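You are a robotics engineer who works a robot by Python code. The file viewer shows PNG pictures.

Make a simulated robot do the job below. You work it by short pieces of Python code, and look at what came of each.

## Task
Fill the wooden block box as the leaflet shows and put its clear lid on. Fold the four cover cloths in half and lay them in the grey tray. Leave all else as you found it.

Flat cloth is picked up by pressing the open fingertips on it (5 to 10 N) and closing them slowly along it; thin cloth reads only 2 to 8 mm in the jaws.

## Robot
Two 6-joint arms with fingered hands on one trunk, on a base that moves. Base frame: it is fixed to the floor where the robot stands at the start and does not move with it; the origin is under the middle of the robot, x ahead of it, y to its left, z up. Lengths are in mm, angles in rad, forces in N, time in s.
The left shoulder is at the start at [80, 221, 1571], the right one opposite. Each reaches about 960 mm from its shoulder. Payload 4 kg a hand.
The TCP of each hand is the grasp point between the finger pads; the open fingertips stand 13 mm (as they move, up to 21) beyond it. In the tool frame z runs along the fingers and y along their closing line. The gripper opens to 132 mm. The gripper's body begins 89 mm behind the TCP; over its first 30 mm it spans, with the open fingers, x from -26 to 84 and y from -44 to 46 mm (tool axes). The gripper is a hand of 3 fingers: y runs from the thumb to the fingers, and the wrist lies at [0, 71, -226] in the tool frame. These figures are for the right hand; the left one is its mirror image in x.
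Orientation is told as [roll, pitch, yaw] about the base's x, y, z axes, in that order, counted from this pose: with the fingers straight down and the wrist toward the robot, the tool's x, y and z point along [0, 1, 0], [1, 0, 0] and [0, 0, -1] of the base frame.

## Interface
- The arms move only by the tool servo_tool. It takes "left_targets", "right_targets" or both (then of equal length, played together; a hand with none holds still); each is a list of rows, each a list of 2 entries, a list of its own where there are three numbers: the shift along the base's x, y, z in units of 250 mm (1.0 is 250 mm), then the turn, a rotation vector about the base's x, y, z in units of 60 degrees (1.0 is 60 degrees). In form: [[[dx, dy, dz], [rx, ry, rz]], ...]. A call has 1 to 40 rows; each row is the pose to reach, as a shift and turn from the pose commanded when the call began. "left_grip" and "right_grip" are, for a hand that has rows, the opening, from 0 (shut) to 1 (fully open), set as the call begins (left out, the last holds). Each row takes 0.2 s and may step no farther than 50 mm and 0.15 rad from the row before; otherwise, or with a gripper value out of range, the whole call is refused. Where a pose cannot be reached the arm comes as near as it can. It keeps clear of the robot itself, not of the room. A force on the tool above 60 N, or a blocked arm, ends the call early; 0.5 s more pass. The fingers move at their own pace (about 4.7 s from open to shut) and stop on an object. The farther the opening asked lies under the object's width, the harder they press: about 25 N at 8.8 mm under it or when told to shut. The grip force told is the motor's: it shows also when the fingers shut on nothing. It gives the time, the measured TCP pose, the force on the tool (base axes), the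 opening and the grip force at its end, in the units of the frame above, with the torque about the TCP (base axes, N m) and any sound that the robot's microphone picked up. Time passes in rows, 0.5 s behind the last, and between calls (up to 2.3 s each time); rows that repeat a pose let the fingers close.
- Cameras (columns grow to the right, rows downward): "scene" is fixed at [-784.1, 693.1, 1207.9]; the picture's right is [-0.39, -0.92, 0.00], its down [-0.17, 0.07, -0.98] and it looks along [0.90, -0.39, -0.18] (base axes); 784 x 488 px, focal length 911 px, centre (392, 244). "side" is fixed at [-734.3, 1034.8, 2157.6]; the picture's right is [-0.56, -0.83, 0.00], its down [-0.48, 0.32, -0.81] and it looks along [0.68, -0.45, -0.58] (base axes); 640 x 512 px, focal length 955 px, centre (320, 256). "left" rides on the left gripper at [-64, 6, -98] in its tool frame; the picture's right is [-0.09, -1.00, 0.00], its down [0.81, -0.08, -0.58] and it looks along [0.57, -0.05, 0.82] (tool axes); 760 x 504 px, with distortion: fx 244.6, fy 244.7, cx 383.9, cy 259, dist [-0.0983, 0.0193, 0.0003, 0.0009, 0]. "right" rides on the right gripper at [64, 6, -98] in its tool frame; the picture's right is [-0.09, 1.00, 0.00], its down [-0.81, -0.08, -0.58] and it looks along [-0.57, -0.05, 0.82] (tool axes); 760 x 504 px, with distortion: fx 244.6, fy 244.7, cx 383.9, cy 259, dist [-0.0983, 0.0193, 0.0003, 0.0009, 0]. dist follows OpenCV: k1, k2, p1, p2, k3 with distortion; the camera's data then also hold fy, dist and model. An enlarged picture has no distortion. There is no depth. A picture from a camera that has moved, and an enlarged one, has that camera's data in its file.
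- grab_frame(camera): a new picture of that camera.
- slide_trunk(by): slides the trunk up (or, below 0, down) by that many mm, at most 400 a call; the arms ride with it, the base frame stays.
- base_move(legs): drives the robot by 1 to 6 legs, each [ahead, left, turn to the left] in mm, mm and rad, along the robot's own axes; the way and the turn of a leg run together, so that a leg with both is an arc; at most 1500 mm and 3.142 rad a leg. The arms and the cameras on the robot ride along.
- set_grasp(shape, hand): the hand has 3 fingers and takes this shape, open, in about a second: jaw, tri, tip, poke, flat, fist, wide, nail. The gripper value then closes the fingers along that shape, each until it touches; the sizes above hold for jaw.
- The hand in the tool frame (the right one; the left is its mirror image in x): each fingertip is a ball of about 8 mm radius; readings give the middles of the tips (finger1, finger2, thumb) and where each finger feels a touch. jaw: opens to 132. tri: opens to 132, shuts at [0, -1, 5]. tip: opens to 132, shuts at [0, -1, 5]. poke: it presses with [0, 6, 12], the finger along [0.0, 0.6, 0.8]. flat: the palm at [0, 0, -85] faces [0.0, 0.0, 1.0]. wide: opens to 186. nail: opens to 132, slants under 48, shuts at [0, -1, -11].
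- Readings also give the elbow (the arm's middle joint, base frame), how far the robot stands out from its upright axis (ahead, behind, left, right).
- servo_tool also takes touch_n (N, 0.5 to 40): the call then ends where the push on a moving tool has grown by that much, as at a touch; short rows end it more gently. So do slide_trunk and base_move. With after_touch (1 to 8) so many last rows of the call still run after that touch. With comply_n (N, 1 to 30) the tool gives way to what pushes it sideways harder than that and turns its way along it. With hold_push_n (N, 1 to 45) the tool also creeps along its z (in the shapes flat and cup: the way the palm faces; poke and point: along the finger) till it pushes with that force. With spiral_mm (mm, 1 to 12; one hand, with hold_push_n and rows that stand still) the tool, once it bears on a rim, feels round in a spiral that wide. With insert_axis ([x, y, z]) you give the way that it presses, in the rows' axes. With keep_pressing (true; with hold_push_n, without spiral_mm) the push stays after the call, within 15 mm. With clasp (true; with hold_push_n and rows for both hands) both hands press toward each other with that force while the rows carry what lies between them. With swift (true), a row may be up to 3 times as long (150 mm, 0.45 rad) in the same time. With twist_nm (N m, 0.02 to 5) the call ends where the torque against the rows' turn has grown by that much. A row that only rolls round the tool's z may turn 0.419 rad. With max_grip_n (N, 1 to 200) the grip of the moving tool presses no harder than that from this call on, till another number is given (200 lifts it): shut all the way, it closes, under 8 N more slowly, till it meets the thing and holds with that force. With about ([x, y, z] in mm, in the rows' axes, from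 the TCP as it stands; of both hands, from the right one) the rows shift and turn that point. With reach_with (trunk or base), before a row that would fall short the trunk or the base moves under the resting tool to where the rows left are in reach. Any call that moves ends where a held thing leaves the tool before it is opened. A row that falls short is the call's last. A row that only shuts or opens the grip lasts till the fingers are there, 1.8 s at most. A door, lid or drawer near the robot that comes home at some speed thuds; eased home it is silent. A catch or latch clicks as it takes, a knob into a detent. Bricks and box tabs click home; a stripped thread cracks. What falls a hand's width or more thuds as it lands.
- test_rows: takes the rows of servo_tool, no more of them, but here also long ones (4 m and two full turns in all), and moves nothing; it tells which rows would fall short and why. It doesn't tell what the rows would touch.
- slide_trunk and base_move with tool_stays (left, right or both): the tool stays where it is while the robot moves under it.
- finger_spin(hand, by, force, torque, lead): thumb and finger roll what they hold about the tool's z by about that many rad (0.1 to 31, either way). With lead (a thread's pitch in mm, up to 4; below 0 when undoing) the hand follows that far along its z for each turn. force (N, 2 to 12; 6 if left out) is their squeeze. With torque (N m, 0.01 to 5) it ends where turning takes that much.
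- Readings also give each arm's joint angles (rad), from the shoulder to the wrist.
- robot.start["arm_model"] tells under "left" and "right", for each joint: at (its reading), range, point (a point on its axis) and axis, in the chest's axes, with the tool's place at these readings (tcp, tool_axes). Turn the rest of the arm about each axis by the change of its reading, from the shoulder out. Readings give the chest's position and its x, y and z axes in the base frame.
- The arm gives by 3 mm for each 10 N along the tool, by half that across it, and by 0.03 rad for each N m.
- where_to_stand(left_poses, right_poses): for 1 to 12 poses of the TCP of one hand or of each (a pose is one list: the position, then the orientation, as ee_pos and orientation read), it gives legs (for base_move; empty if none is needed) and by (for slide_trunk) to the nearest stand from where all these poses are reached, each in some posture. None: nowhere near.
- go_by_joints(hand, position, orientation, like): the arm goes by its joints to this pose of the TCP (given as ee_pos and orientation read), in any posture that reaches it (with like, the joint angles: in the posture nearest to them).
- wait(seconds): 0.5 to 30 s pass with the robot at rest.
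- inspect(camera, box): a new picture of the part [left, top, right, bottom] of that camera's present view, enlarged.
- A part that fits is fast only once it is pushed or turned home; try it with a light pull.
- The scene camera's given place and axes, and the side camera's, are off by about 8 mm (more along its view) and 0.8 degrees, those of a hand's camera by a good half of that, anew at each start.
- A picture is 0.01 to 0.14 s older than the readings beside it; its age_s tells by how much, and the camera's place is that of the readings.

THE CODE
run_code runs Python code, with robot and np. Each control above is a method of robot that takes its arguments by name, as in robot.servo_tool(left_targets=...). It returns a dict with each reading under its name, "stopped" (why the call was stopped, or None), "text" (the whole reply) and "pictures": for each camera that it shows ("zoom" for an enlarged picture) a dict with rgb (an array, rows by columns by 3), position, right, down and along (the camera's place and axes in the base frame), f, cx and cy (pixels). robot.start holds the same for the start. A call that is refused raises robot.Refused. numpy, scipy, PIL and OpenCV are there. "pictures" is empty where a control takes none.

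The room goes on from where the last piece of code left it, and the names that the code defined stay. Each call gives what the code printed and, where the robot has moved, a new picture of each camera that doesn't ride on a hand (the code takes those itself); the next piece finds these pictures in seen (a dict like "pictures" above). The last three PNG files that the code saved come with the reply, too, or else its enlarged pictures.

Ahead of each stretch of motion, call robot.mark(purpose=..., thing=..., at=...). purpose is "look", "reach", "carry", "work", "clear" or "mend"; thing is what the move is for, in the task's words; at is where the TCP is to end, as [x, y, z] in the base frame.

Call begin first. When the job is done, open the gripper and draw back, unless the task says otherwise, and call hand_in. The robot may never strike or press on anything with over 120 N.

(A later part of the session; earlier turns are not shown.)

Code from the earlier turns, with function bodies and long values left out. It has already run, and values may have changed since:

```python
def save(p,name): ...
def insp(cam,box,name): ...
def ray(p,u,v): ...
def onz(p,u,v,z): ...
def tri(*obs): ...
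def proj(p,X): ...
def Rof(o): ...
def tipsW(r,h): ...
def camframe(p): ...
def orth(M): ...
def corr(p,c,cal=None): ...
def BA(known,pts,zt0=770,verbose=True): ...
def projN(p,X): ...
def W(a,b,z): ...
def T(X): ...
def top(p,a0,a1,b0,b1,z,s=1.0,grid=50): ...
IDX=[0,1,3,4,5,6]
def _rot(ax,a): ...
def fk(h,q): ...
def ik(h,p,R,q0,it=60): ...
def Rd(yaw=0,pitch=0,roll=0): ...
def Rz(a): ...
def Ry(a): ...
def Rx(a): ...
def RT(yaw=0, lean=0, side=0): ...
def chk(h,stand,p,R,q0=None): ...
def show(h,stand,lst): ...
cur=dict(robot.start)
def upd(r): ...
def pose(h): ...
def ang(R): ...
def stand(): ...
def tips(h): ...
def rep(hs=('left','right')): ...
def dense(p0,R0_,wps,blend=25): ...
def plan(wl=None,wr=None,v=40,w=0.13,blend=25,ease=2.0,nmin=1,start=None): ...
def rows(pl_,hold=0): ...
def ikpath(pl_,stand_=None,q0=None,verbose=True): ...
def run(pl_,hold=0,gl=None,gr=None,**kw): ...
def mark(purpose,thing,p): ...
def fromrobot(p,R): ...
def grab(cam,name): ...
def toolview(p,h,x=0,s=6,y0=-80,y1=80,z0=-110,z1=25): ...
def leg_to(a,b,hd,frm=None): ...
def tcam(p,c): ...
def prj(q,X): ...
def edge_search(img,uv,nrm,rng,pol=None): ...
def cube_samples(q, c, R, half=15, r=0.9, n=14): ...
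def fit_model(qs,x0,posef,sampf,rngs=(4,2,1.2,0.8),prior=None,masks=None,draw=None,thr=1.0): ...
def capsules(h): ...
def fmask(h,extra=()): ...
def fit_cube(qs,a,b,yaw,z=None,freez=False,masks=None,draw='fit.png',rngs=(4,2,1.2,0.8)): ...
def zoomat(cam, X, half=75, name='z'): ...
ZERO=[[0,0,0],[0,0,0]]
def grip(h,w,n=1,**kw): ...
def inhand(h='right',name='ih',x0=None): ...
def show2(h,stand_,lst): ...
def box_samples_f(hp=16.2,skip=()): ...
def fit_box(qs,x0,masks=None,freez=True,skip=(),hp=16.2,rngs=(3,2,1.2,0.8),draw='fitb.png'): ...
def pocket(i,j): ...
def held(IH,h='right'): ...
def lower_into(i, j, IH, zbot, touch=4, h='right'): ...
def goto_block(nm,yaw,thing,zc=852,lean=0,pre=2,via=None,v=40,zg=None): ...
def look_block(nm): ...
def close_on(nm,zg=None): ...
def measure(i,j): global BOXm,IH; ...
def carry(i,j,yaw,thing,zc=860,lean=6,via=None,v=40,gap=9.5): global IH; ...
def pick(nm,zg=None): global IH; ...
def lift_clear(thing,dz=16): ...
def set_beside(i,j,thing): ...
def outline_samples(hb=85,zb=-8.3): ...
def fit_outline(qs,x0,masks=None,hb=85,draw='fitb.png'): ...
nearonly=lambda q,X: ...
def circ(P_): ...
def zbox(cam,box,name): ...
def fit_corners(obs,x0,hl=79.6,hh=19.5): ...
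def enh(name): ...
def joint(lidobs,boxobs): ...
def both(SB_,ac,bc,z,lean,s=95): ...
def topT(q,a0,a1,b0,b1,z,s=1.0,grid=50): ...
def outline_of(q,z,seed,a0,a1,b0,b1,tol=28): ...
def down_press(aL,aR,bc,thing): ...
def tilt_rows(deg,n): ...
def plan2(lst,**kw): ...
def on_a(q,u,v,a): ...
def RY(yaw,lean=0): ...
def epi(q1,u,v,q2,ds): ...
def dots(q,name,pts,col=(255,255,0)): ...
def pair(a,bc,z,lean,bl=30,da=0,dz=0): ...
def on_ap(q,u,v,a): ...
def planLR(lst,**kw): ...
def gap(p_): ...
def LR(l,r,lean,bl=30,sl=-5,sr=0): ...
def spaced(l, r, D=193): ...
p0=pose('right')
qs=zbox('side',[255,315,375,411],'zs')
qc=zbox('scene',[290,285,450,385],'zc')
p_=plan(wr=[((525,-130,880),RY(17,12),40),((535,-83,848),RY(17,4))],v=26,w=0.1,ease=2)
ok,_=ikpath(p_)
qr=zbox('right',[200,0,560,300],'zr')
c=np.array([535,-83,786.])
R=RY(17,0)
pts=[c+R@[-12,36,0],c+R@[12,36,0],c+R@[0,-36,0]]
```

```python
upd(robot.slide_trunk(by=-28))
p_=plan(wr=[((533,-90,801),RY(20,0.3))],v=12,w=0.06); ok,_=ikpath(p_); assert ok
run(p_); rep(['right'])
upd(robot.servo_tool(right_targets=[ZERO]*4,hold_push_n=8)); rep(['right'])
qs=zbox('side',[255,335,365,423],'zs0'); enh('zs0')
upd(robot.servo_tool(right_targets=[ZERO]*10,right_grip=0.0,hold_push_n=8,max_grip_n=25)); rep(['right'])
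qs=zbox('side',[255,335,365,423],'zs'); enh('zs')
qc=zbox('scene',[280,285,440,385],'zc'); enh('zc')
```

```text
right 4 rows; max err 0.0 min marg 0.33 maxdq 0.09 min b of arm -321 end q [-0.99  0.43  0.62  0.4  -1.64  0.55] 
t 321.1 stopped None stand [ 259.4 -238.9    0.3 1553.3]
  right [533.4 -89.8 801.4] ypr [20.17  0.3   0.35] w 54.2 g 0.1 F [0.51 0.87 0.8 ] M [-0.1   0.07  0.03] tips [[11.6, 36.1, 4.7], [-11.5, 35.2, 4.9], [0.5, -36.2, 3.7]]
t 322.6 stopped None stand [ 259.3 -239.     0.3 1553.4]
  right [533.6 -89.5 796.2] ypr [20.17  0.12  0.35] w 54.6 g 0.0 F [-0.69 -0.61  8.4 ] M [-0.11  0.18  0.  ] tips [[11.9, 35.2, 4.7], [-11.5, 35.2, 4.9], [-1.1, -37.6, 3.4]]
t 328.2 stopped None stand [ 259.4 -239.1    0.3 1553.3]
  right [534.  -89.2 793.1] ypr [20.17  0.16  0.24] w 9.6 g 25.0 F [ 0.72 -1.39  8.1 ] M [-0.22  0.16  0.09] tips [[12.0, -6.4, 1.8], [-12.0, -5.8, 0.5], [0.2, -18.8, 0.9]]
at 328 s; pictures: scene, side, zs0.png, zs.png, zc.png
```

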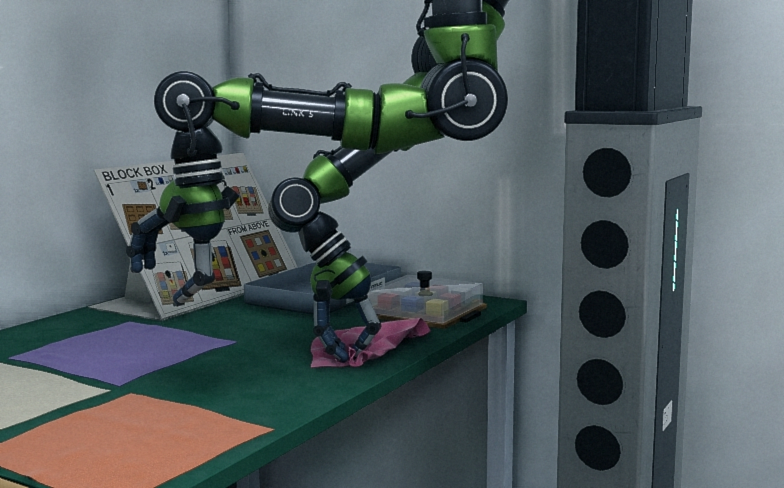

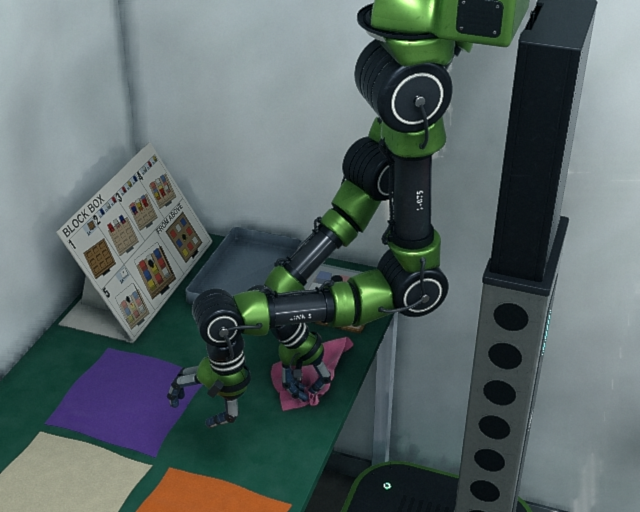

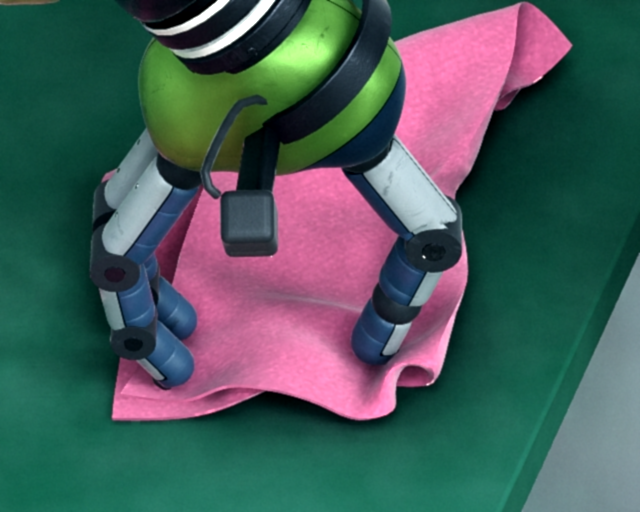

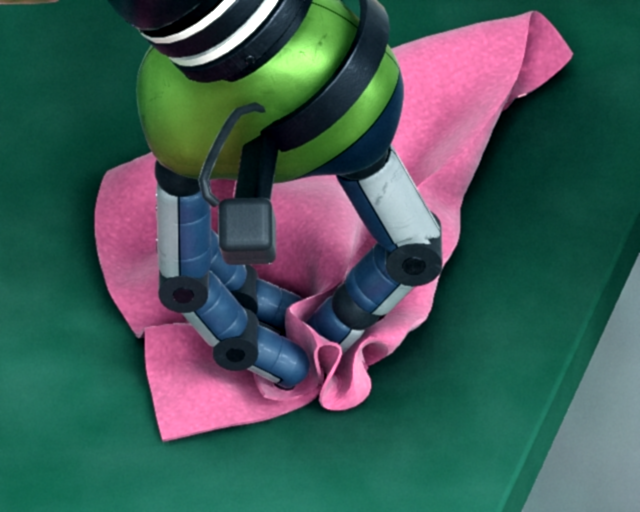

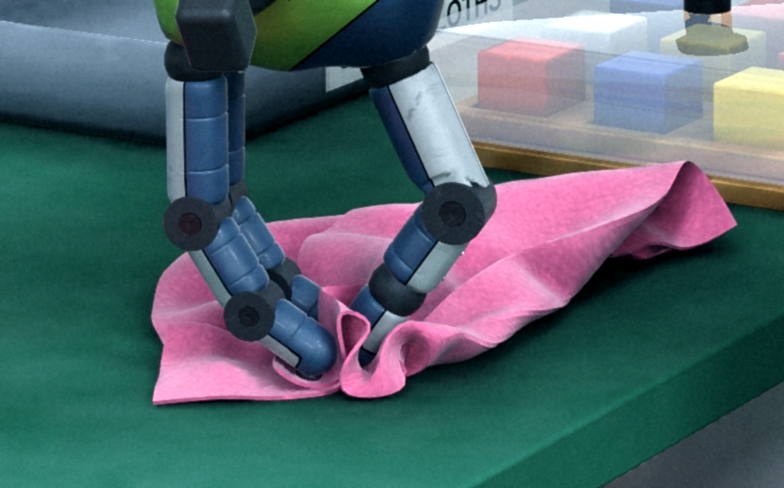

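```python
s0=stand(); st={'right':(pose('right')[0]+[0,0,30],pose('right')[1])}
wr=[((545,-90,900),RY(15,18),40),((590,-70,1010),RY(5,38),50),((615,-35,1088),RT(0,50))]
p_=plan(wr=wr,v=30,w=0.11,ease=3,start=st); ok,Q=ikpath(p_,(s0[0],s0[1],s0[2],s0[3]+30)); assert ok
mark('mend','pink cover cloth',(615,-35,1088))
upd(robot.slide_trunk(by=30)); rep(['right'])
p_=plan(wr=wr,v=30,w=0.11,ease=3); t=robot.test_rows(**rows(p_))['text']; assert t.startswith('every'),t
run(p_); rep()
qc=zbox('scene',[130,160,450,380],'zc'); enh('zc')
qs=zbox('side',[180,270,340,430],'zs'); enh('zs')
qr=zbox('right',[150,70,450,300],'zr'); enh('zr')
```

```text
right 13 rows; max err 0.0 min marg 0.20 maxdq 0.23 min b of arm -395 end q [-1.23  0.2   1.67 -0.17 -1.81  1.19] 
t 329.4 stopped None stand [ 259.4 -238.9    0.3 1582.8]
  right [533.6 -89.3 820.2] ypr [20.17  0.21  0.26] w 8.2 g 25.2 F [ 0.33  0.62 -0.8 ] M [-0.11  0.08  0.01] tips [[12.0, -6.4, 1.8], [-12.5, -7.0, 1.4], [0.2, -18.8, 0.9]]
t 333.2 stopped None stand [ 259.4 -238.9    0.3 1582.9]
  left [640.2 169.9 978.3] ypr [ 0.02 31.8  -0.23] w 55.1 g 0.0 F [-1.22 -1.34 -0.4 ] M [ 0.14 -0.19  0.1 ] tips [[-11.4, 35.0, 5.7], [12.5, 35.5, 5.0], [-0.4, -36.9, 3.5]]
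  right [ 614.8  -35.9 1088.7] ypr [ 0.23 50.08  0.25] w 7.6 g 25.1 F [ 2.21  3.21 -1.7 ] M [-0.42  0.11 -0.37] tips [[12.0, -6.4, 1.8], [-12.5, -7.0, 1.4], [0.2, -18.8, 0.9]]
at 334 s; pictures: scene, side, zc.png, zs.png, zr.png
```

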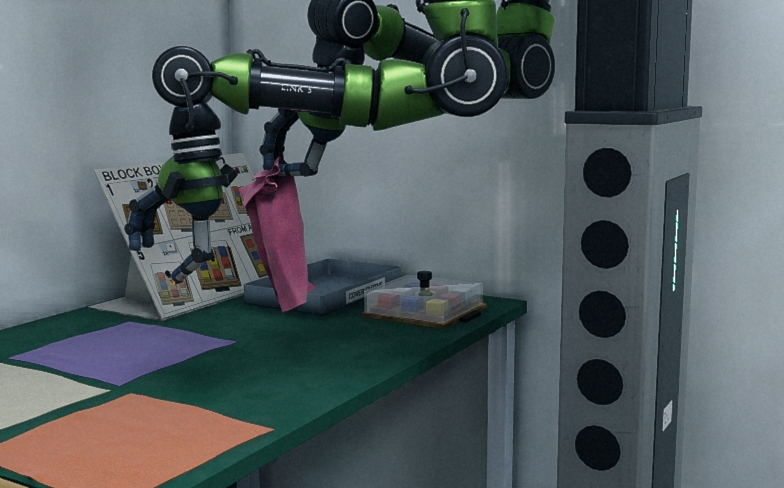

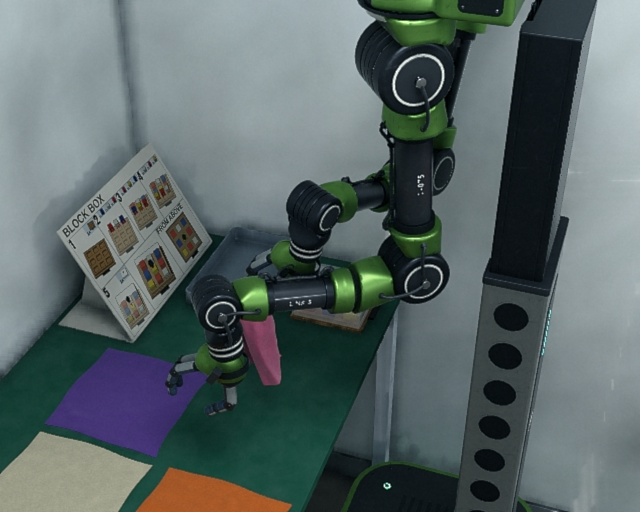

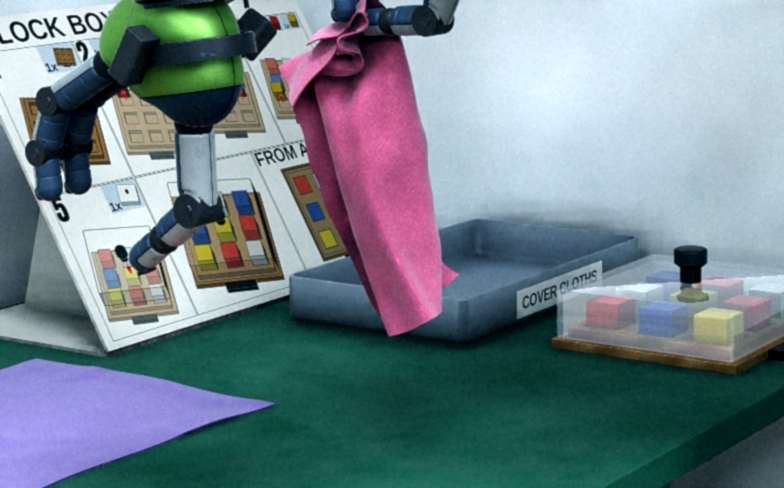

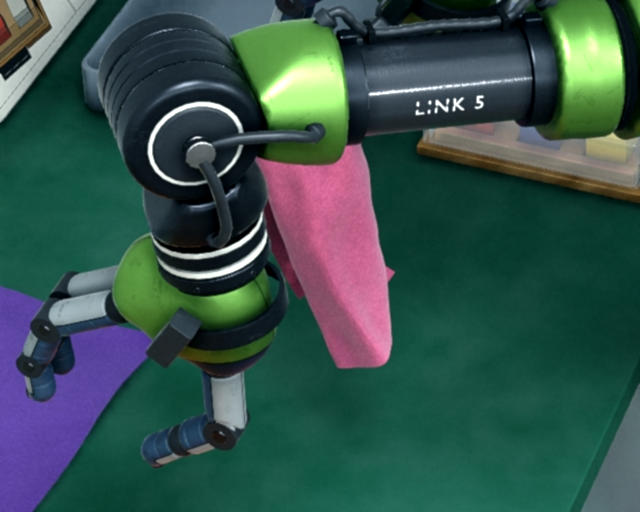

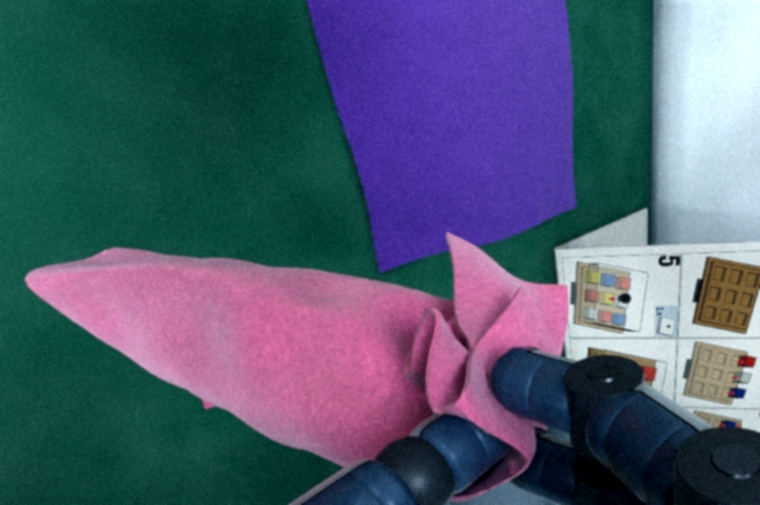

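```python
qc=zbox('scene',[200,155,360,330],'zc'); enh('zc')
qs=zbox('side',[220,300,320,400],'zs'); enh('zs')
qr=zbox('right',[150,120,470,330],'zr'); enh('zr')
```

```text
at 336 s; pictures: zc.png, zs.png, zr.png
```

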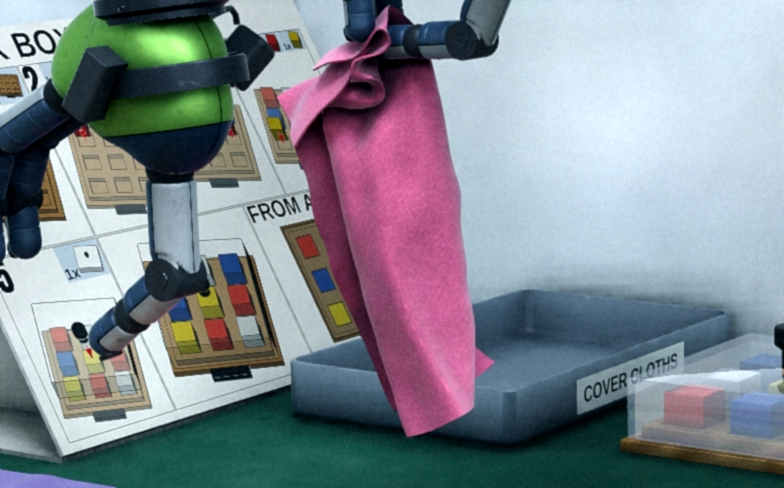

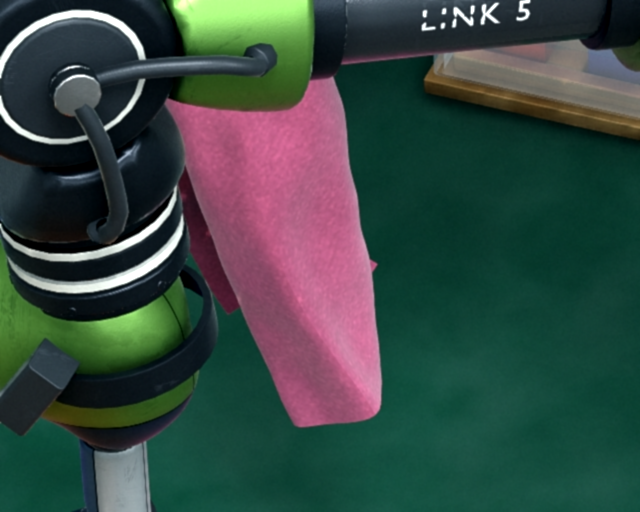

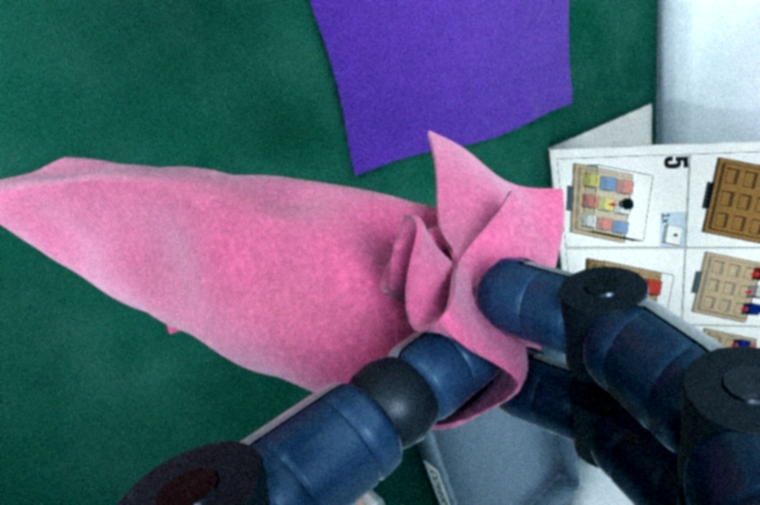

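```python
for n,u,v in [('b1',(408,436),(297,426)),('b2',(473,408),(380,410)),('pt',(494,362),(377,264)),('far',(397,412),(229,314))]:
    X,e=tri((qc,*u),(qs,*v)); print(n,X.round(),e,'dist',np.linalg.norm(X-tips('right').mean(0)).round(), prj(qr,X).round())
for n,u,v in [('A',(294,148),(430,131)),('step',(279,97),(564,190)),('B',(314,69),(511,192))]:
    X,e=tri((qc,*u),(qr,*v)); print(n,X.round(),e,'dist',np.linalg.norm(X-tips('right').mean(0)).round())
print(tips('right').round())
qc3=zbox('scene',[230,160,310,220],'zc3'); enh('zc3')
qc4=zbox('scene',[250,255,330,315],'zc4'); enh('zc4')
pr=grab('right','r5')
```

```text
b1 [582. -15. 872.] [0.0, 0.0] dist 211.0 [ 78. 155.]
b2 [546. -19. 889.] [3.0, 3.0] dist 201.0 [-27. 206.]
pt [576. -85. 898.] [0.0, 0.0] dist 191.0 [178. 331.]
far [635. -73. 865.] [0.5, 0.5] dist 219.0 [265. 236.]
A [ 642.   -5. 1022.] [1.2, 1.2] dist 74.0
step [ 672.  -29. 1044.] [0.9, 0.9] dist 73.0
B [ 633.  -12. 1063.] [1.4, 1.4] dist 38.0
[[ 612.  -24. 1083.]
 [ 611.  -48. 1082.]
 [ 603.  -36. 1074.]]
at 336 s; pictures: zc3.png, zc4.png, r5.png
```

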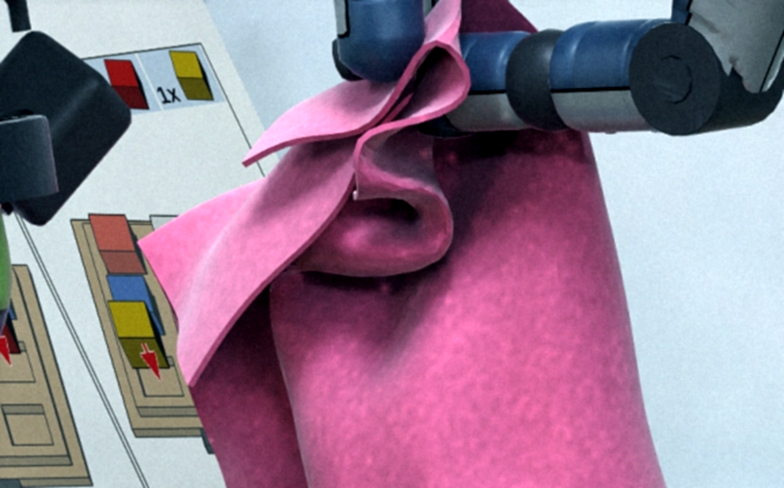

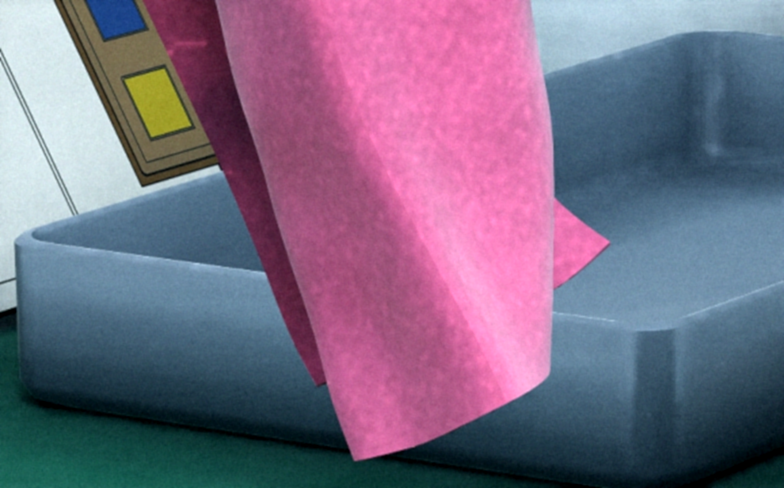

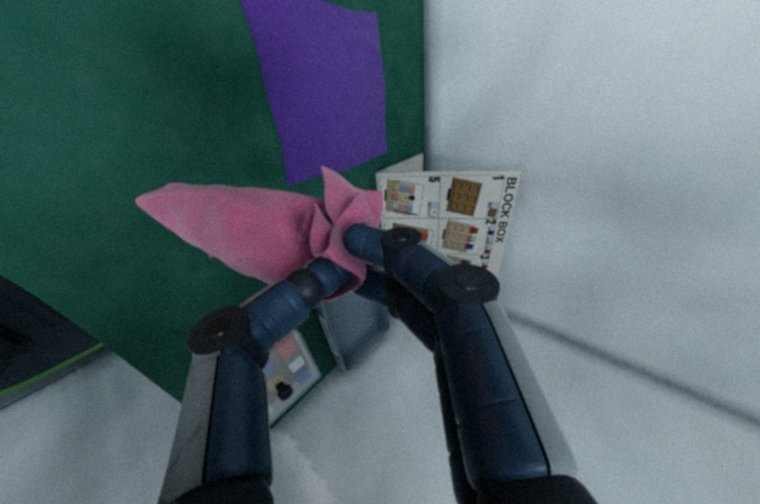

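```python
S1=stand()
for p,R in [((600,-120,1150),RY(110,55)),((600,-120,1170),RY(110,60)),((620,-150,1180),RY(100,60)),((620,-150,1180),RY(120,60)),((650,-150,1200),RY(90,60)),((600,-150,1150),RY(120,50))]:
    p_=plan(wr=[(p,R)],v=30,w=0.13); print(p,ang(R).round(),end=' '); ikpath(p_)
def Rtool(z,y):
    z=np.array(z,float); z/=np.linalg.norm(z); y=np.array(y,float); y-=z*(y@z); y/=np.linalg.norm(y); return np.column_stack([np.cross(y,z),y,z])
def Rgr(az,dip,roll=0,sgn=1):
    # fingers point along azimuth az (deg), dipped by dip; closing line horizontal (y = sgn*left of the pointing direction), then rolled
    z=Rz(np.radians(az))@np.array([np.cos(np.radians(dip)),0,-np.sin(np.radians(dip))]); y=Rz(np.radians(az))@np.array([0,sgn,0.])
    return Rtool(z,y)@Rz(np.radians(roll))
for az in (-110,-90,-60,-30):
  for dip in (0,20):
    R=Rgr(az,dip); p_=plan(wl=[((610,-70,960),R)],v=30,w=0.13); print(az,dip,R[:,0].round(2),end=' '); ikpath(p_)
```

```text
(600, -120, 1150) [102. -16.  53.] right 17 rows; max err 0.0 min marg 0.02 maxdq 0.17 min b of arm -460 end q [-0.58  0.03  2.03  0.28 -1.98 -1.21] 
(600, -120, 1170) [100. -17.  58.] right 17 rows; max err 0.0 min marg 0.02 maxdq 0.18 min b of arm -466 end q [-0.54  0.03  2.05  0.38 -1.99 -1.21] 
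(620, -150, 1180) [95. -9. 60.] right 16 rows; max err 0.0 min marg 0.01 maxdq 0.18 min b of arm -471 end q [-0.45 -0.02  2.14  0.37 -1.99 -1.11] 
(620, -150, 1180) [106. -26.  56.] right 19 rows; max err 30.6 min marg 0.00 maxdq 0.18 min b of arm -464 end q [-0.44  0.12  1.98  0.4  -2.01 -1.45] [ 0.  0.  0.  0.  0.  0.  0.  0.  0.  0.  0.  0.  0.  0.  0.  0. 15. 27. 31.]
(650, -150, 1200) [90. -0. 60.] right 15 rows; max err 0.0 min marg 0.01 maxdq 0.18 min b of arm -462 end q [-0.45  0.01  2.17  0.35 -2.   -0.95] 
(600, -150, 1150) [110. -23.  46.] right 19 rows; max err 27.0 min marg 0.00 maxdq 0.17 min b of arm -459 end q [-0.55  0.07  2.02  0.2  -2.01 -1.44] [ 0.  0.  0.  0.  0.  0.  0.  0.  0.  0.  0.  0.  0.  0.  0.  4. 16. 24. 27.]
-110 0 [ 0.  0. -1.] left 16 rows; max err 144.6 min marg 0.00 maxdq 0.34 min b of arm -39 end q [ 0.32  0.41  0.44  0.27 -2.01 -1.36] [  0.   0.   0.  26.  56.  82. 105. 124. 137. 145. 144. 131.  91. 106. 121. 126.]
-110 20 [ 0.12  0.32 -0.94] left 14 rows; max err 155.9 min marg 0.00 maxdq 0.17 min b of arm -39 end q [ 0.29  0.32  0.76  0.27 -2.01 -1.1 ] [  0.   0.   0.  25.  55.  83. 107. 127. 142. 152. 156. 151. 140. 135.]
-90 0 [ 0.  0. -1.] left 15 rows; max err 130.2 min marg 0.00 maxdq 0.54 min b of arm -39 end q [ 0.47  0.54  0.03  0.48 -2.01 -1.32] [  0.   0.   0.  18.  45.  70.  91. 108. 121. 129. 130. 123. 100.  70.  29.]
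-90 20 [-0.    0.34 -0.94] left 13 rows; max err 140.3 min marg 0.00 maxdq 0.13 min b of arm -39 end q [ 0.45  0.13  1.03  0.55 -2.01 -0.82] [  0.   0.   0.  21.  50.  75.  97. 115. 128. 137. 140. 139. 138.]
-60 0 [ 0.  0. -1.] left 15 rows; max err 75.9 min marg 0.00 maxdq 0.14 min b of arm -40 end q [ 0.69  0.02  0.85  0.92 -2.01 -0.91] [ 0.  0.  0.  0.  9. 25. 40. 52. 62. 69. 74. 76. 75. 73. 71.]
-60 20 [-0.17  0.3  -0.94] left 12 rows; max err 64.6 min marg 0.00 maxdq 0.10 min b of arm -40 end q [ 0.64 -0.15  1.32  0.88 -2.01 -0.51] [ 0.  0.  0.  2. 22. 38. 50. 58. 63. 65. 63. 63.]
-30 0 [ 0.  0. -1.] left 15 rows; max err 0.0 min marg 0.05 maxdq 0.11 min b of arm -76 end q [ 0.83 -0.29  1.14  1.24 -1.93 -0.77] 
-30 20 [-0.3   0.17 -0.94] left 13 rows; max err 0.0 min marg 0.08 maxdq 0.11 min b of arm -100 end q [ 0.75 -0.43  1.52  1.12 -1.82 -0.35]
at 336 s; pictures: none, as the robot has not moved
```

```python
mark('mend','pink cover cloth',(675,-28,1022))
p_=plan(wr=[((675,-28,1022),RT(0,34))],v=16,w=0.06,ease=3); ok,_=ikpath(p_); assert ok
run(p_,hold=3); rep(['right'])
qc=zbox('scene',[150,195,350,370],'zc'); enh('zc')
qs=zbox('side',[170,300,310,420],'zs'); enh('zs')
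qr=zbox('right',[200,100,520,330],'zr'); enh('zr')
```

```text
right 9 rows; max err 0.0 min marg 0.20 maxdq 0.06 min b of arm -355 end q [-1.01  0.35  1.35  0.09 -1.75  1.03] 
t 338.1 stopped None stand [ 259.3 -239.     0.3 1582.9]
  right [ 675.1  -29.1 1021.3] ypr [-0.49 33.8  -0.37] w 7.6 g 24.8 F [ 1.39  2.08 -0.6 ] M [-0.34  0.16 -0.15] tips [[12.0, -6.4, 1.8], [-12.5, -7.0, 1.4], [0.2, -18.8, 0.9]]
at 338 s; pictures: scene, side, zc.png, zs.png, zr.png
```

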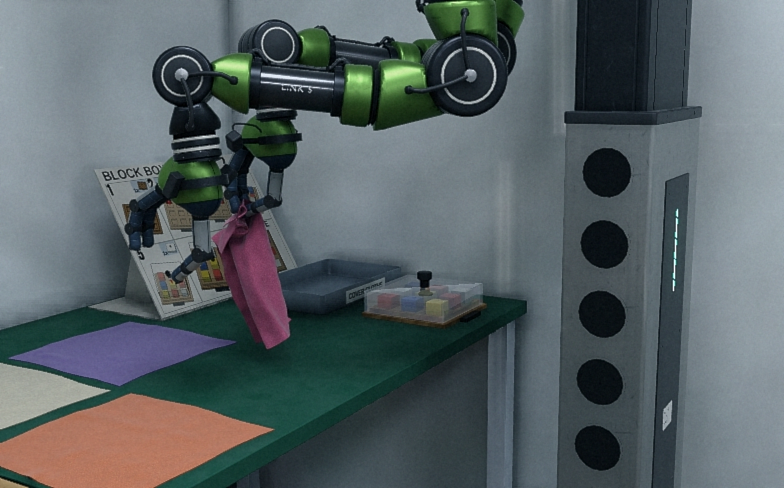

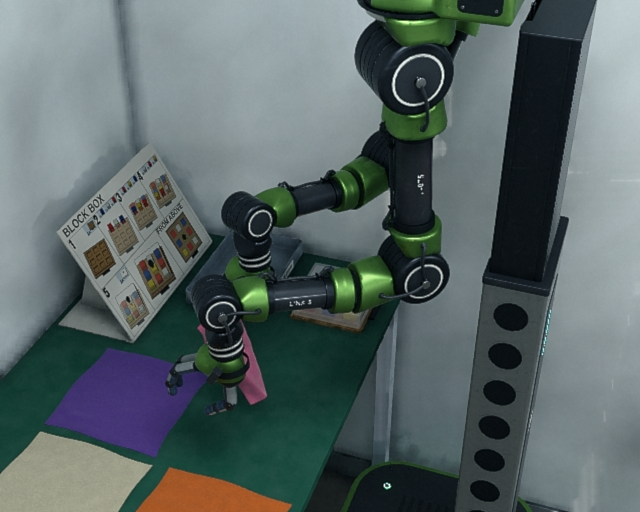

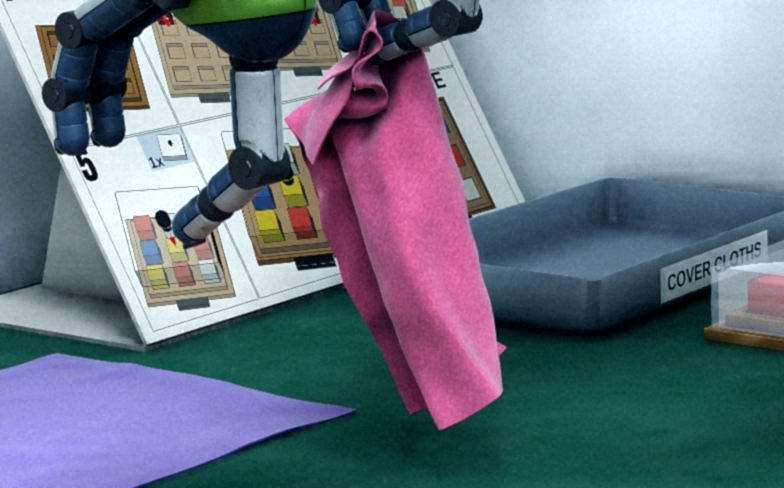

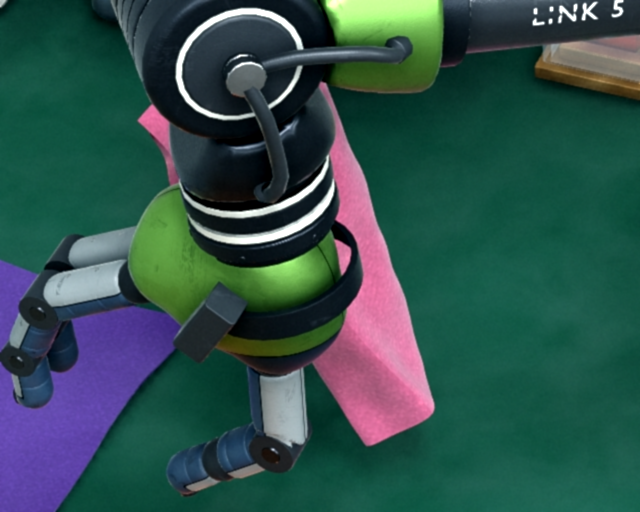

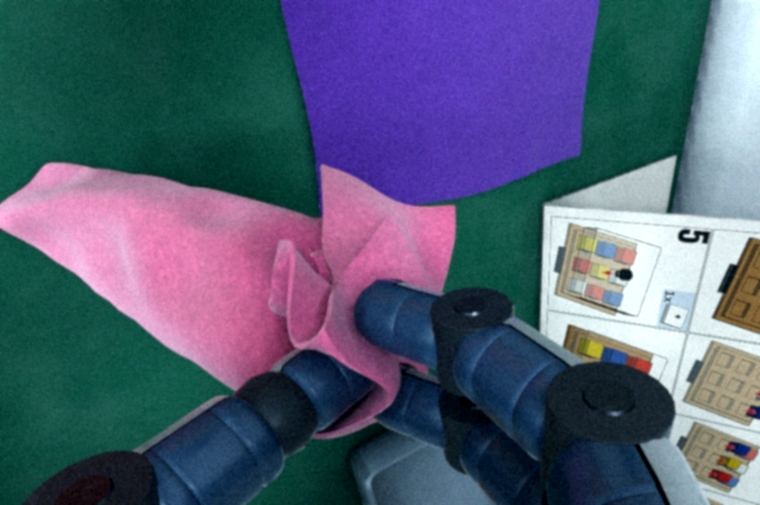

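```python
mark('mend','pink cover cloth',(640,-190,1015))
Rr=Rx(np.radians(-18))@RY(-20,42)
p_=plan(wr=[((640,-190,1018),Rr)],v=22,w=0.07,ease=3); ok,_=ikpath(p_); assert ok
run(p_,hold=2); rep(['right'])
qc=zbox('scene',[230,175,430,350],'zc'); enh('zc')
qs=zbox('side',[210,260,350,380],'zs'); enh('zs')
qr=zbox('right',[150,100,520,370],'zr'); enh('zr')
```

```text
right 11 rows; max err 0.0 min marg 0.07 maxdq 0.04 min b of arm -392 end q [-1.06  0.11  1.57 -0.2  -1.94  1.36] 
t 341.0 stopped None stand [ 259.4 -238.9    0.3 1582.9]
  right [ 639.9 -189.4 1018.5] ypr [-25.81  38.8  -34.96] w 7.6 g 25.0 F [ 2.03  3.47 -0.6 ] M [-0.47  0.23 -0.46] tips [[12.0, -6.4, 1.8], [-12.5, -7.0, 1.4], [0.2, -18.8, 0.9]]
at 342 s; pictures: scene, side, zc.png, zs.png, zr.png
```

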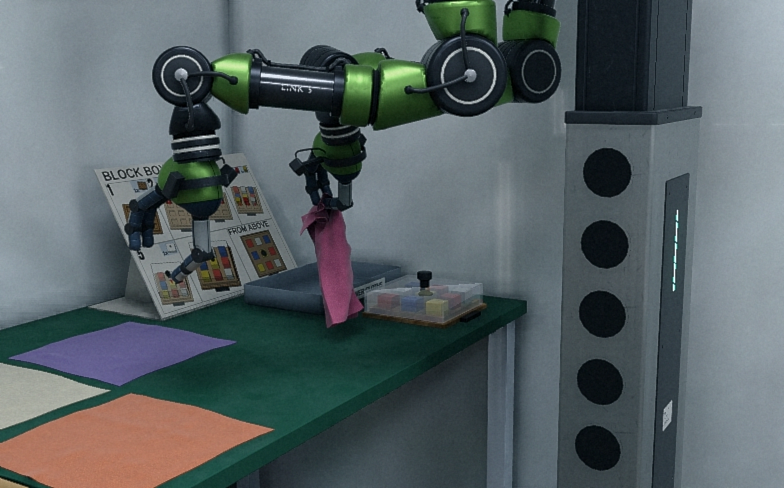

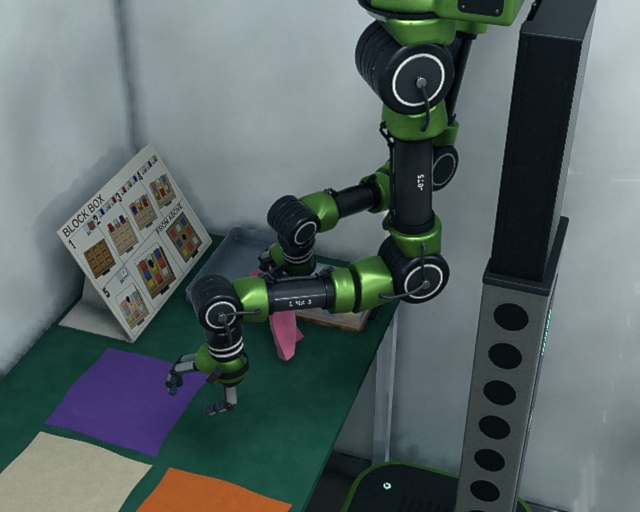

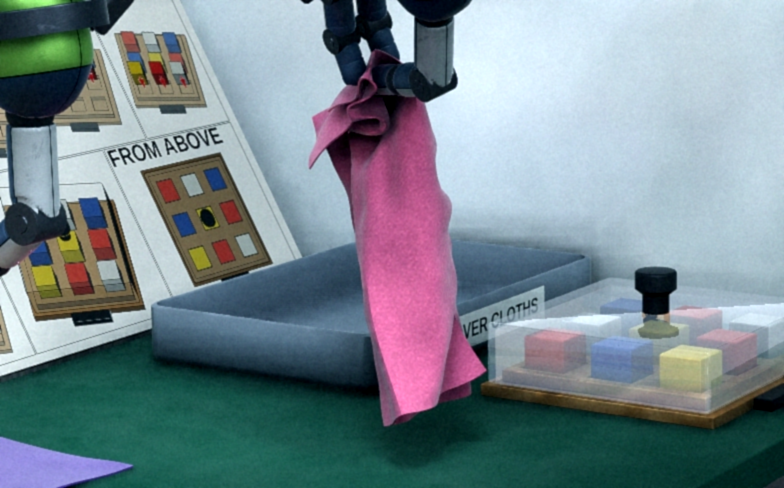

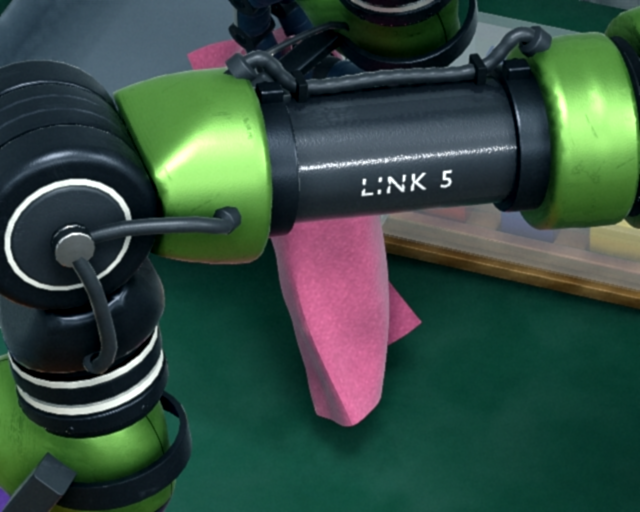

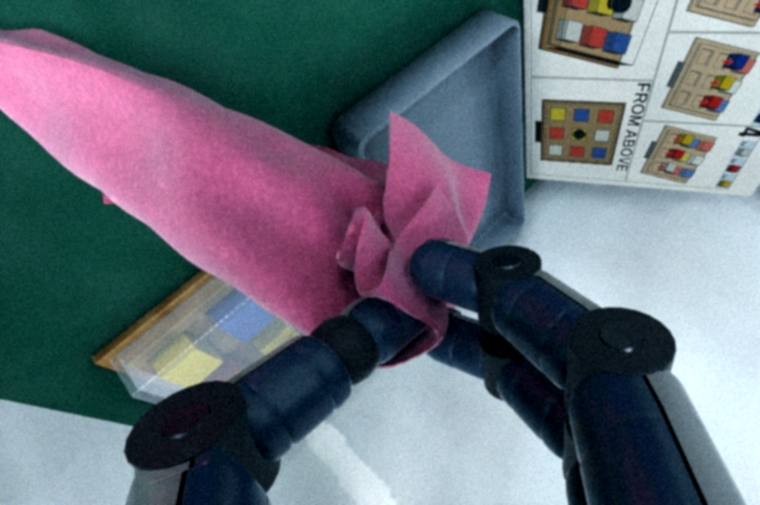

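```python
print(tri((qc,385,427),(qs,318,416)),tri((qc,487,371),(qs,422,322)))
mark('mend','pink cover cloth',(600,-5,812))
wr=[((636,-160,995),Rx(np.radians(-24))@RY(-18,40),20),((620,-85,915),Rx(np.radians(-22))@RY(-12,28),40),((604,-25,840),Rx(np.radians(-8))@RY(-4,16),20),((600,-5,815),RT(0,12))]
p_=plan(wr=wr,v=22,w=0.1,ease=2); ok,_=ikpath(p_); assert ok
t=robot.test_rows(**rows(p_))['text']; assert t.startswith('every'),t
run(p_); rep(['right'])
qc=zbox('scene',[220,270,420,395],'zc'); enh('zc')
qs=zbox('side',[210,310,350,422],'zs'); enh('zs')
pr=grab('right','r5')
```

```text
(array([ 613.92, -165.18,  804.86]), [0.2, 0.2]) (array([ 579.78, -223.73,  829.95]), [0.2, 0.2])
right 15 rows; max err 64.5 min marg 0.00 maxdq 0.43 min b of arm -386 end q [-1.01  0.77  0.03  0.44 -1.12  0.77] [ 0.  0.  0.  0.  0.  0.  0.  0.  0.  0. 64. 20. 29. 35. 38.]
Traceback (most recent call last):
  File "code162", line 4, in <module>
    p_=plan(wr=wr,v=22,w=0.1,ease=2); ok,_=ikpath(p_); assert ok
                                                              ^^
AssertionError
at 342 s; pictures: none, as the robot has not moved
```

```python
for end,Re in [((570,-30,830),RY(5,25)),((560,-35,826),RY(10,22)),((580,-25,835),RY(10,28)),((555,-40,822),RY(15,22))]:
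    wr=[((632,-160,995),Rx(np.radians(-24))@RY(-18,40),20),((600,-88,915),Rx(np.radians(-18))@RY(-8,32),40),(end,Re)]
    p_=plan(wr=wr,v=22,w=0.1,ease=2); ok,_=ikpath(p_)
```

```text
right 14 rows; max err 0.0 min marg 0.06 maxdq 0.12 min b of arm -386 end q [-1.13  0.41  0.69  0.24 -1.24  0.96] 
right 14 rows; max err 0.0 min marg 0.06 maxdq 0.12 min b of arm -386 end q [-1.12  0.39  0.7   0.27 -1.29  0.85] 
right 14 rows; max err 0.0 min marg 0.06 maxdq 0.12 min b of arm -386 end q [-1.14  0.39  0.72  0.18 -1.24  0.9 ] 
right 15 rows; max err 0.0 min marg 0.06 maxdq 0.12 min b of arm -386 end q [-1.13  0.37  0.73  0.25 -1.31  0.78]
at 342 s; pictures: none, as the robot has not moved
```

```python
mark('mend','pink cover cloth',(555,-38,822))
wr=[((632,-160,995),Rx(np.radians(-24))@RY(-18,40),20),((600,-88,915),Rx(np.radians(-18))@RY(-8,32),40),((555,-38,822),RY(15,21))]
p_=plan(wr=wr,v=22,w=0.1,ease=2); ok,_=ikpath(p_); assert ok
t=robot.test_rows(**rows(p_))['text']; assert t.startswith('every'),t
run(p_); rep(['right'])
qc=zbox('scene',[220,270,420,395],'zc'); enh('zc')
qs=zbox('side',[210,310,350,422],'zs'); enh('zs')
pr=grab('right','r5')
```

```text
right 15 rows; max err 0.0 min marg 0.06 maxdq 0.12 min b of arm -386 end q [-1.12  0.39  0.69  0.26 -1.31  0.77] 
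t 345.9 stopped None stand [ 259.4 -238.9    0.3 1582.9]
  right [554.4 -38.7 822.4] ypr [15.69 20.59  5.64] w 7.4 g 25.1 F [ 0.87  0.85 -0.6 ] M [-0.15  0.11 -0.03] tips [[12.0, -6.4, 1.8], [-12.5, -7.0, 1.4], [0.2, -18.8, 0.9]]
at 346 s; pictures: scene, side, zc.png, zs.png, r5.png
```

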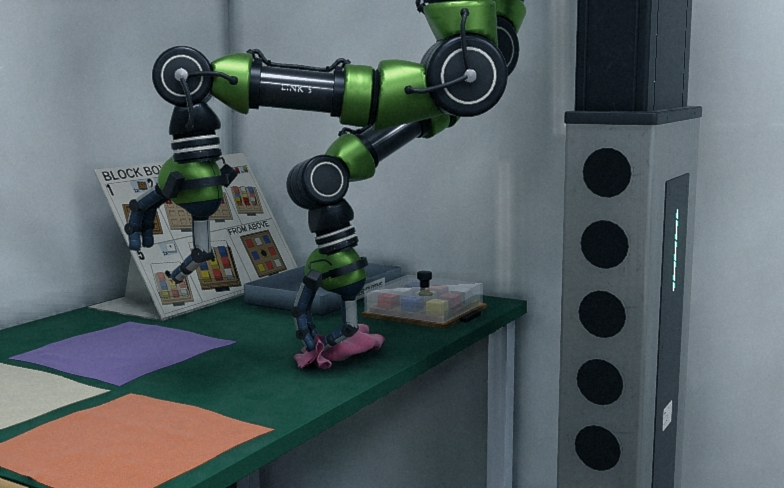

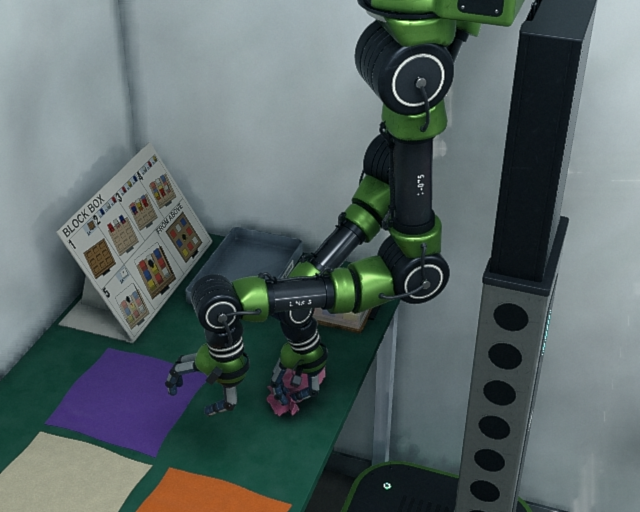

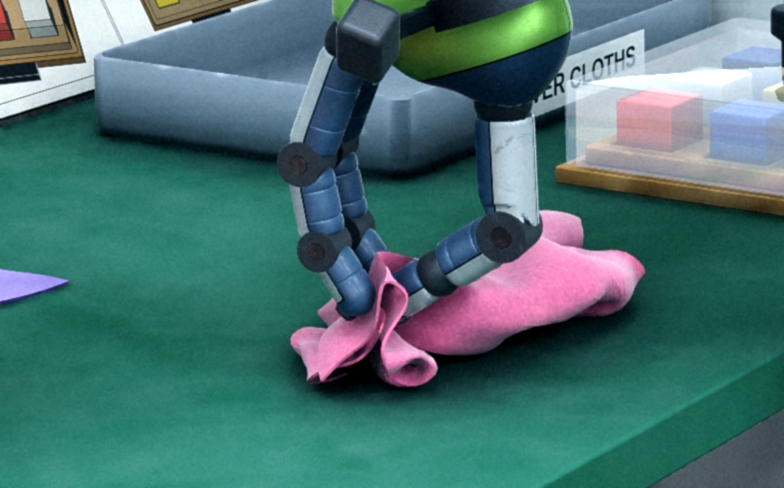

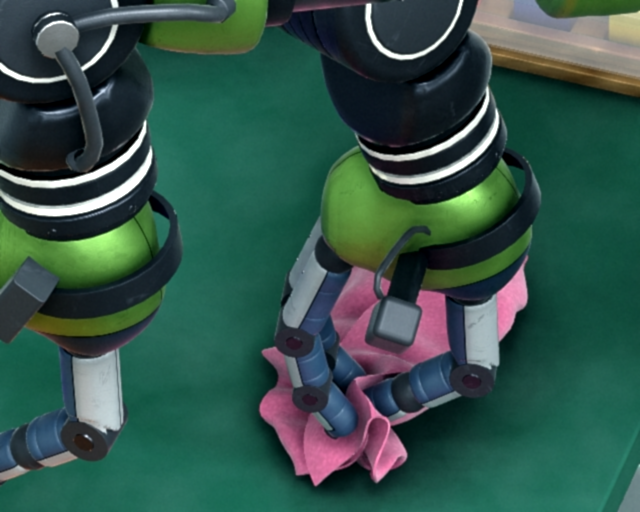

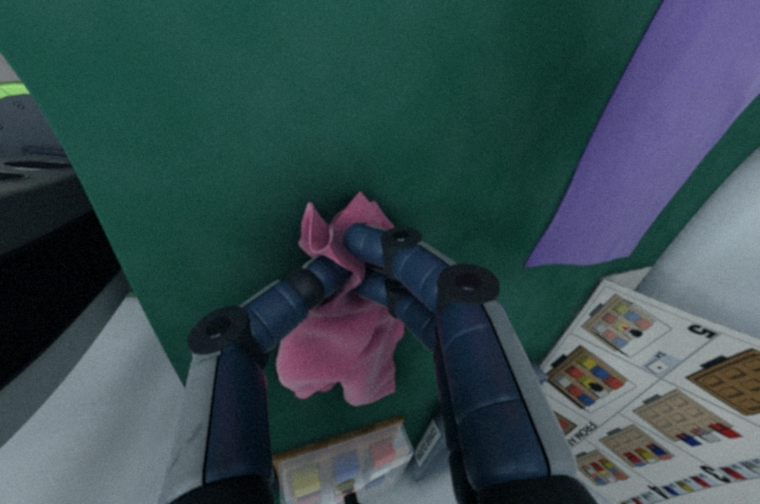

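```python
for wr in ([((590,-90,920),RY(70,10),40),((630,-180,1040),RY(125,0),40),((650,-250,1110),RY(165,0))],
           [((590,-90,920),RY(70,10),40),((640,-180,1040),RY(125,0),40),((700,-250,1130),RY(160,5))],
           [((590,-90,920),RY(70,10),40),((650,-170,1030),Ry(-np.radians(10))@RY(125,0),40),((720,-230,1110),RY(160,10))]):
    p_=plan(wr=wr,v=30,w=0.135,ease=2); ok,Q=ikpath(p_)
for az in (-90,-60,-30):
  for dip in (0,20):
   for sg in (1,-1):
    R=Rgr(az,dip,0,sg); q,e,m,ps=chk('left',stand(),(700,-200,910),R,cur['left_joint angles']); print(az,dip,sg,'e %.0f m %.2f'%(e,m),q[IDX].round(2))
```

```text
right 22 rows; max err 22.5 min marg 0.00 maxdq 0.18 min b of arm -451 end q [-0.75 -0.07  2.13 -0.58 -1.64 -2.29] [ 0.  0.  0.  0.  0.  0.  0.  0.  0. 10. 19. 22. 20. 12.  0.  0.  0.  0.  0.  0.  0.  0.]
right 22 rows; max err 19.9 min marg 0.00 maxdq 0.18 min b of arm -416 end q [-0.62  0.1   2.03 -0.5  -1.73 -2.34] [ 0.  0.  0.  0.  0.  0.  0.  0.  0.  5. 16. 20. 19. 12.  1.  0.  0.  0.  0.  0.  0.  0.]
right 22 rows; max err 10.1 min marg 0.00 maxdq 0.19 min b of arm -407 end q [-0.6   0.18  1.87 -0.42 -1.71 -2.32] [ 0.  0.  0.  0.  0.  0.  0.  0.  0.  4. 10.  9.  2.  0.  0.  0.  0.  0.  0.  0.  0.  0.]
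-90 0 1 e 75 m 0.00 [ 0.1   0.36  0.43  0.86 -2.01 -1.01]
-90 0 -1 e 375 m 0.00 [ 0.22  0.29  0.33  2.   -1.31 -3.  ]
-90 20 1 e 18 m 0.08 [ 0.06  0.57  0.12  0.75 -1.81 -0.87]
-90 20 -1 e 327 m 0.00 [ 0.19  0.14  0.73  1.71 -0.99 -3.  ]
-60 0 1 e 24 m 0.06 [ 0.15  0.39  0.09  1.27 -1.72 -1.11]
-60 0 -1 e 0 m 0.67 [-0.12 -0.06  0.7  -0.28  0.95 -1.4 ]
-60 20 1 e 0 m 0.33 [ 0.11  0.05  0.92  1.17 -1.68 -0.43]
-60 20 -1 e 0 m 0.88 [-0.18 -0.27  1.24 -0.4   0.36 -1.46]
-30 0 1 e 0 m 0.63 [-0.05 -0.03  0.66  1.89 -1.34 -0.97]
-30 0 -1 e 0 m 0.68 [-0.8  -0.08  0.72 -2.07 -1.22  1.02]
-30 20 1 e 0 m 0.90 [-0.08 -0.23  1.21  1.56 -1.1  -0.31]
-30 20 -1 e 0 m 0.88 [-0.78 -0.27  1.24 -1.68 -0.94  0.32]
at 346 s; pictures: none, as the robot has not moved
```

```python
wr=[((590,-90,895),RY(75,10),40),((655,-170,990),Ry(-np.radians(8))@RY(130,0),40),((710,-240,1135),RY(165,5))]
p_=plan(wr=wr,v=30,w=0.135,ease=2); ok,Q=ikpath(p_); assert ok
t=robot.test_rows(**rows(p_))['text']; assert t.startswith('every'),t
mark('mend','pink cover cloth',(710,-240,1135))
run(p_,hold=2); rep(['right'])
qc=zbox('scene',[190,100,410,310],'zc'); enh('zc')
qs=zbox('side',[170,200,350,344],'zs'); enh('zs')
pr=grab('right','r5')
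```

```text
right 23 rows; max err 0.0 min marg 0.09 maxdq 0.19 min b of arm -415 end q [-0.62  0.13  2.   -0.46 -1.7  -2.41] 
t 351.7 stopped None stand [ 259.3 -239.     0.3 1582.9]
  right [ 710.7 -239.  1134.9] ypr [165.05  -4.83   0.99] w 7.4 g 24.8 F [ 0.17  0.74 -0.3 ] M [-0.12  0.02 -0.01] tips [[12.1, -5.1, 1.8], [-11.9, -6.4, 0.8], [0.2, -18.8, 0.9]]
at 353 s; pictures: scene, side, zc.png, zs.png, r5.png
```

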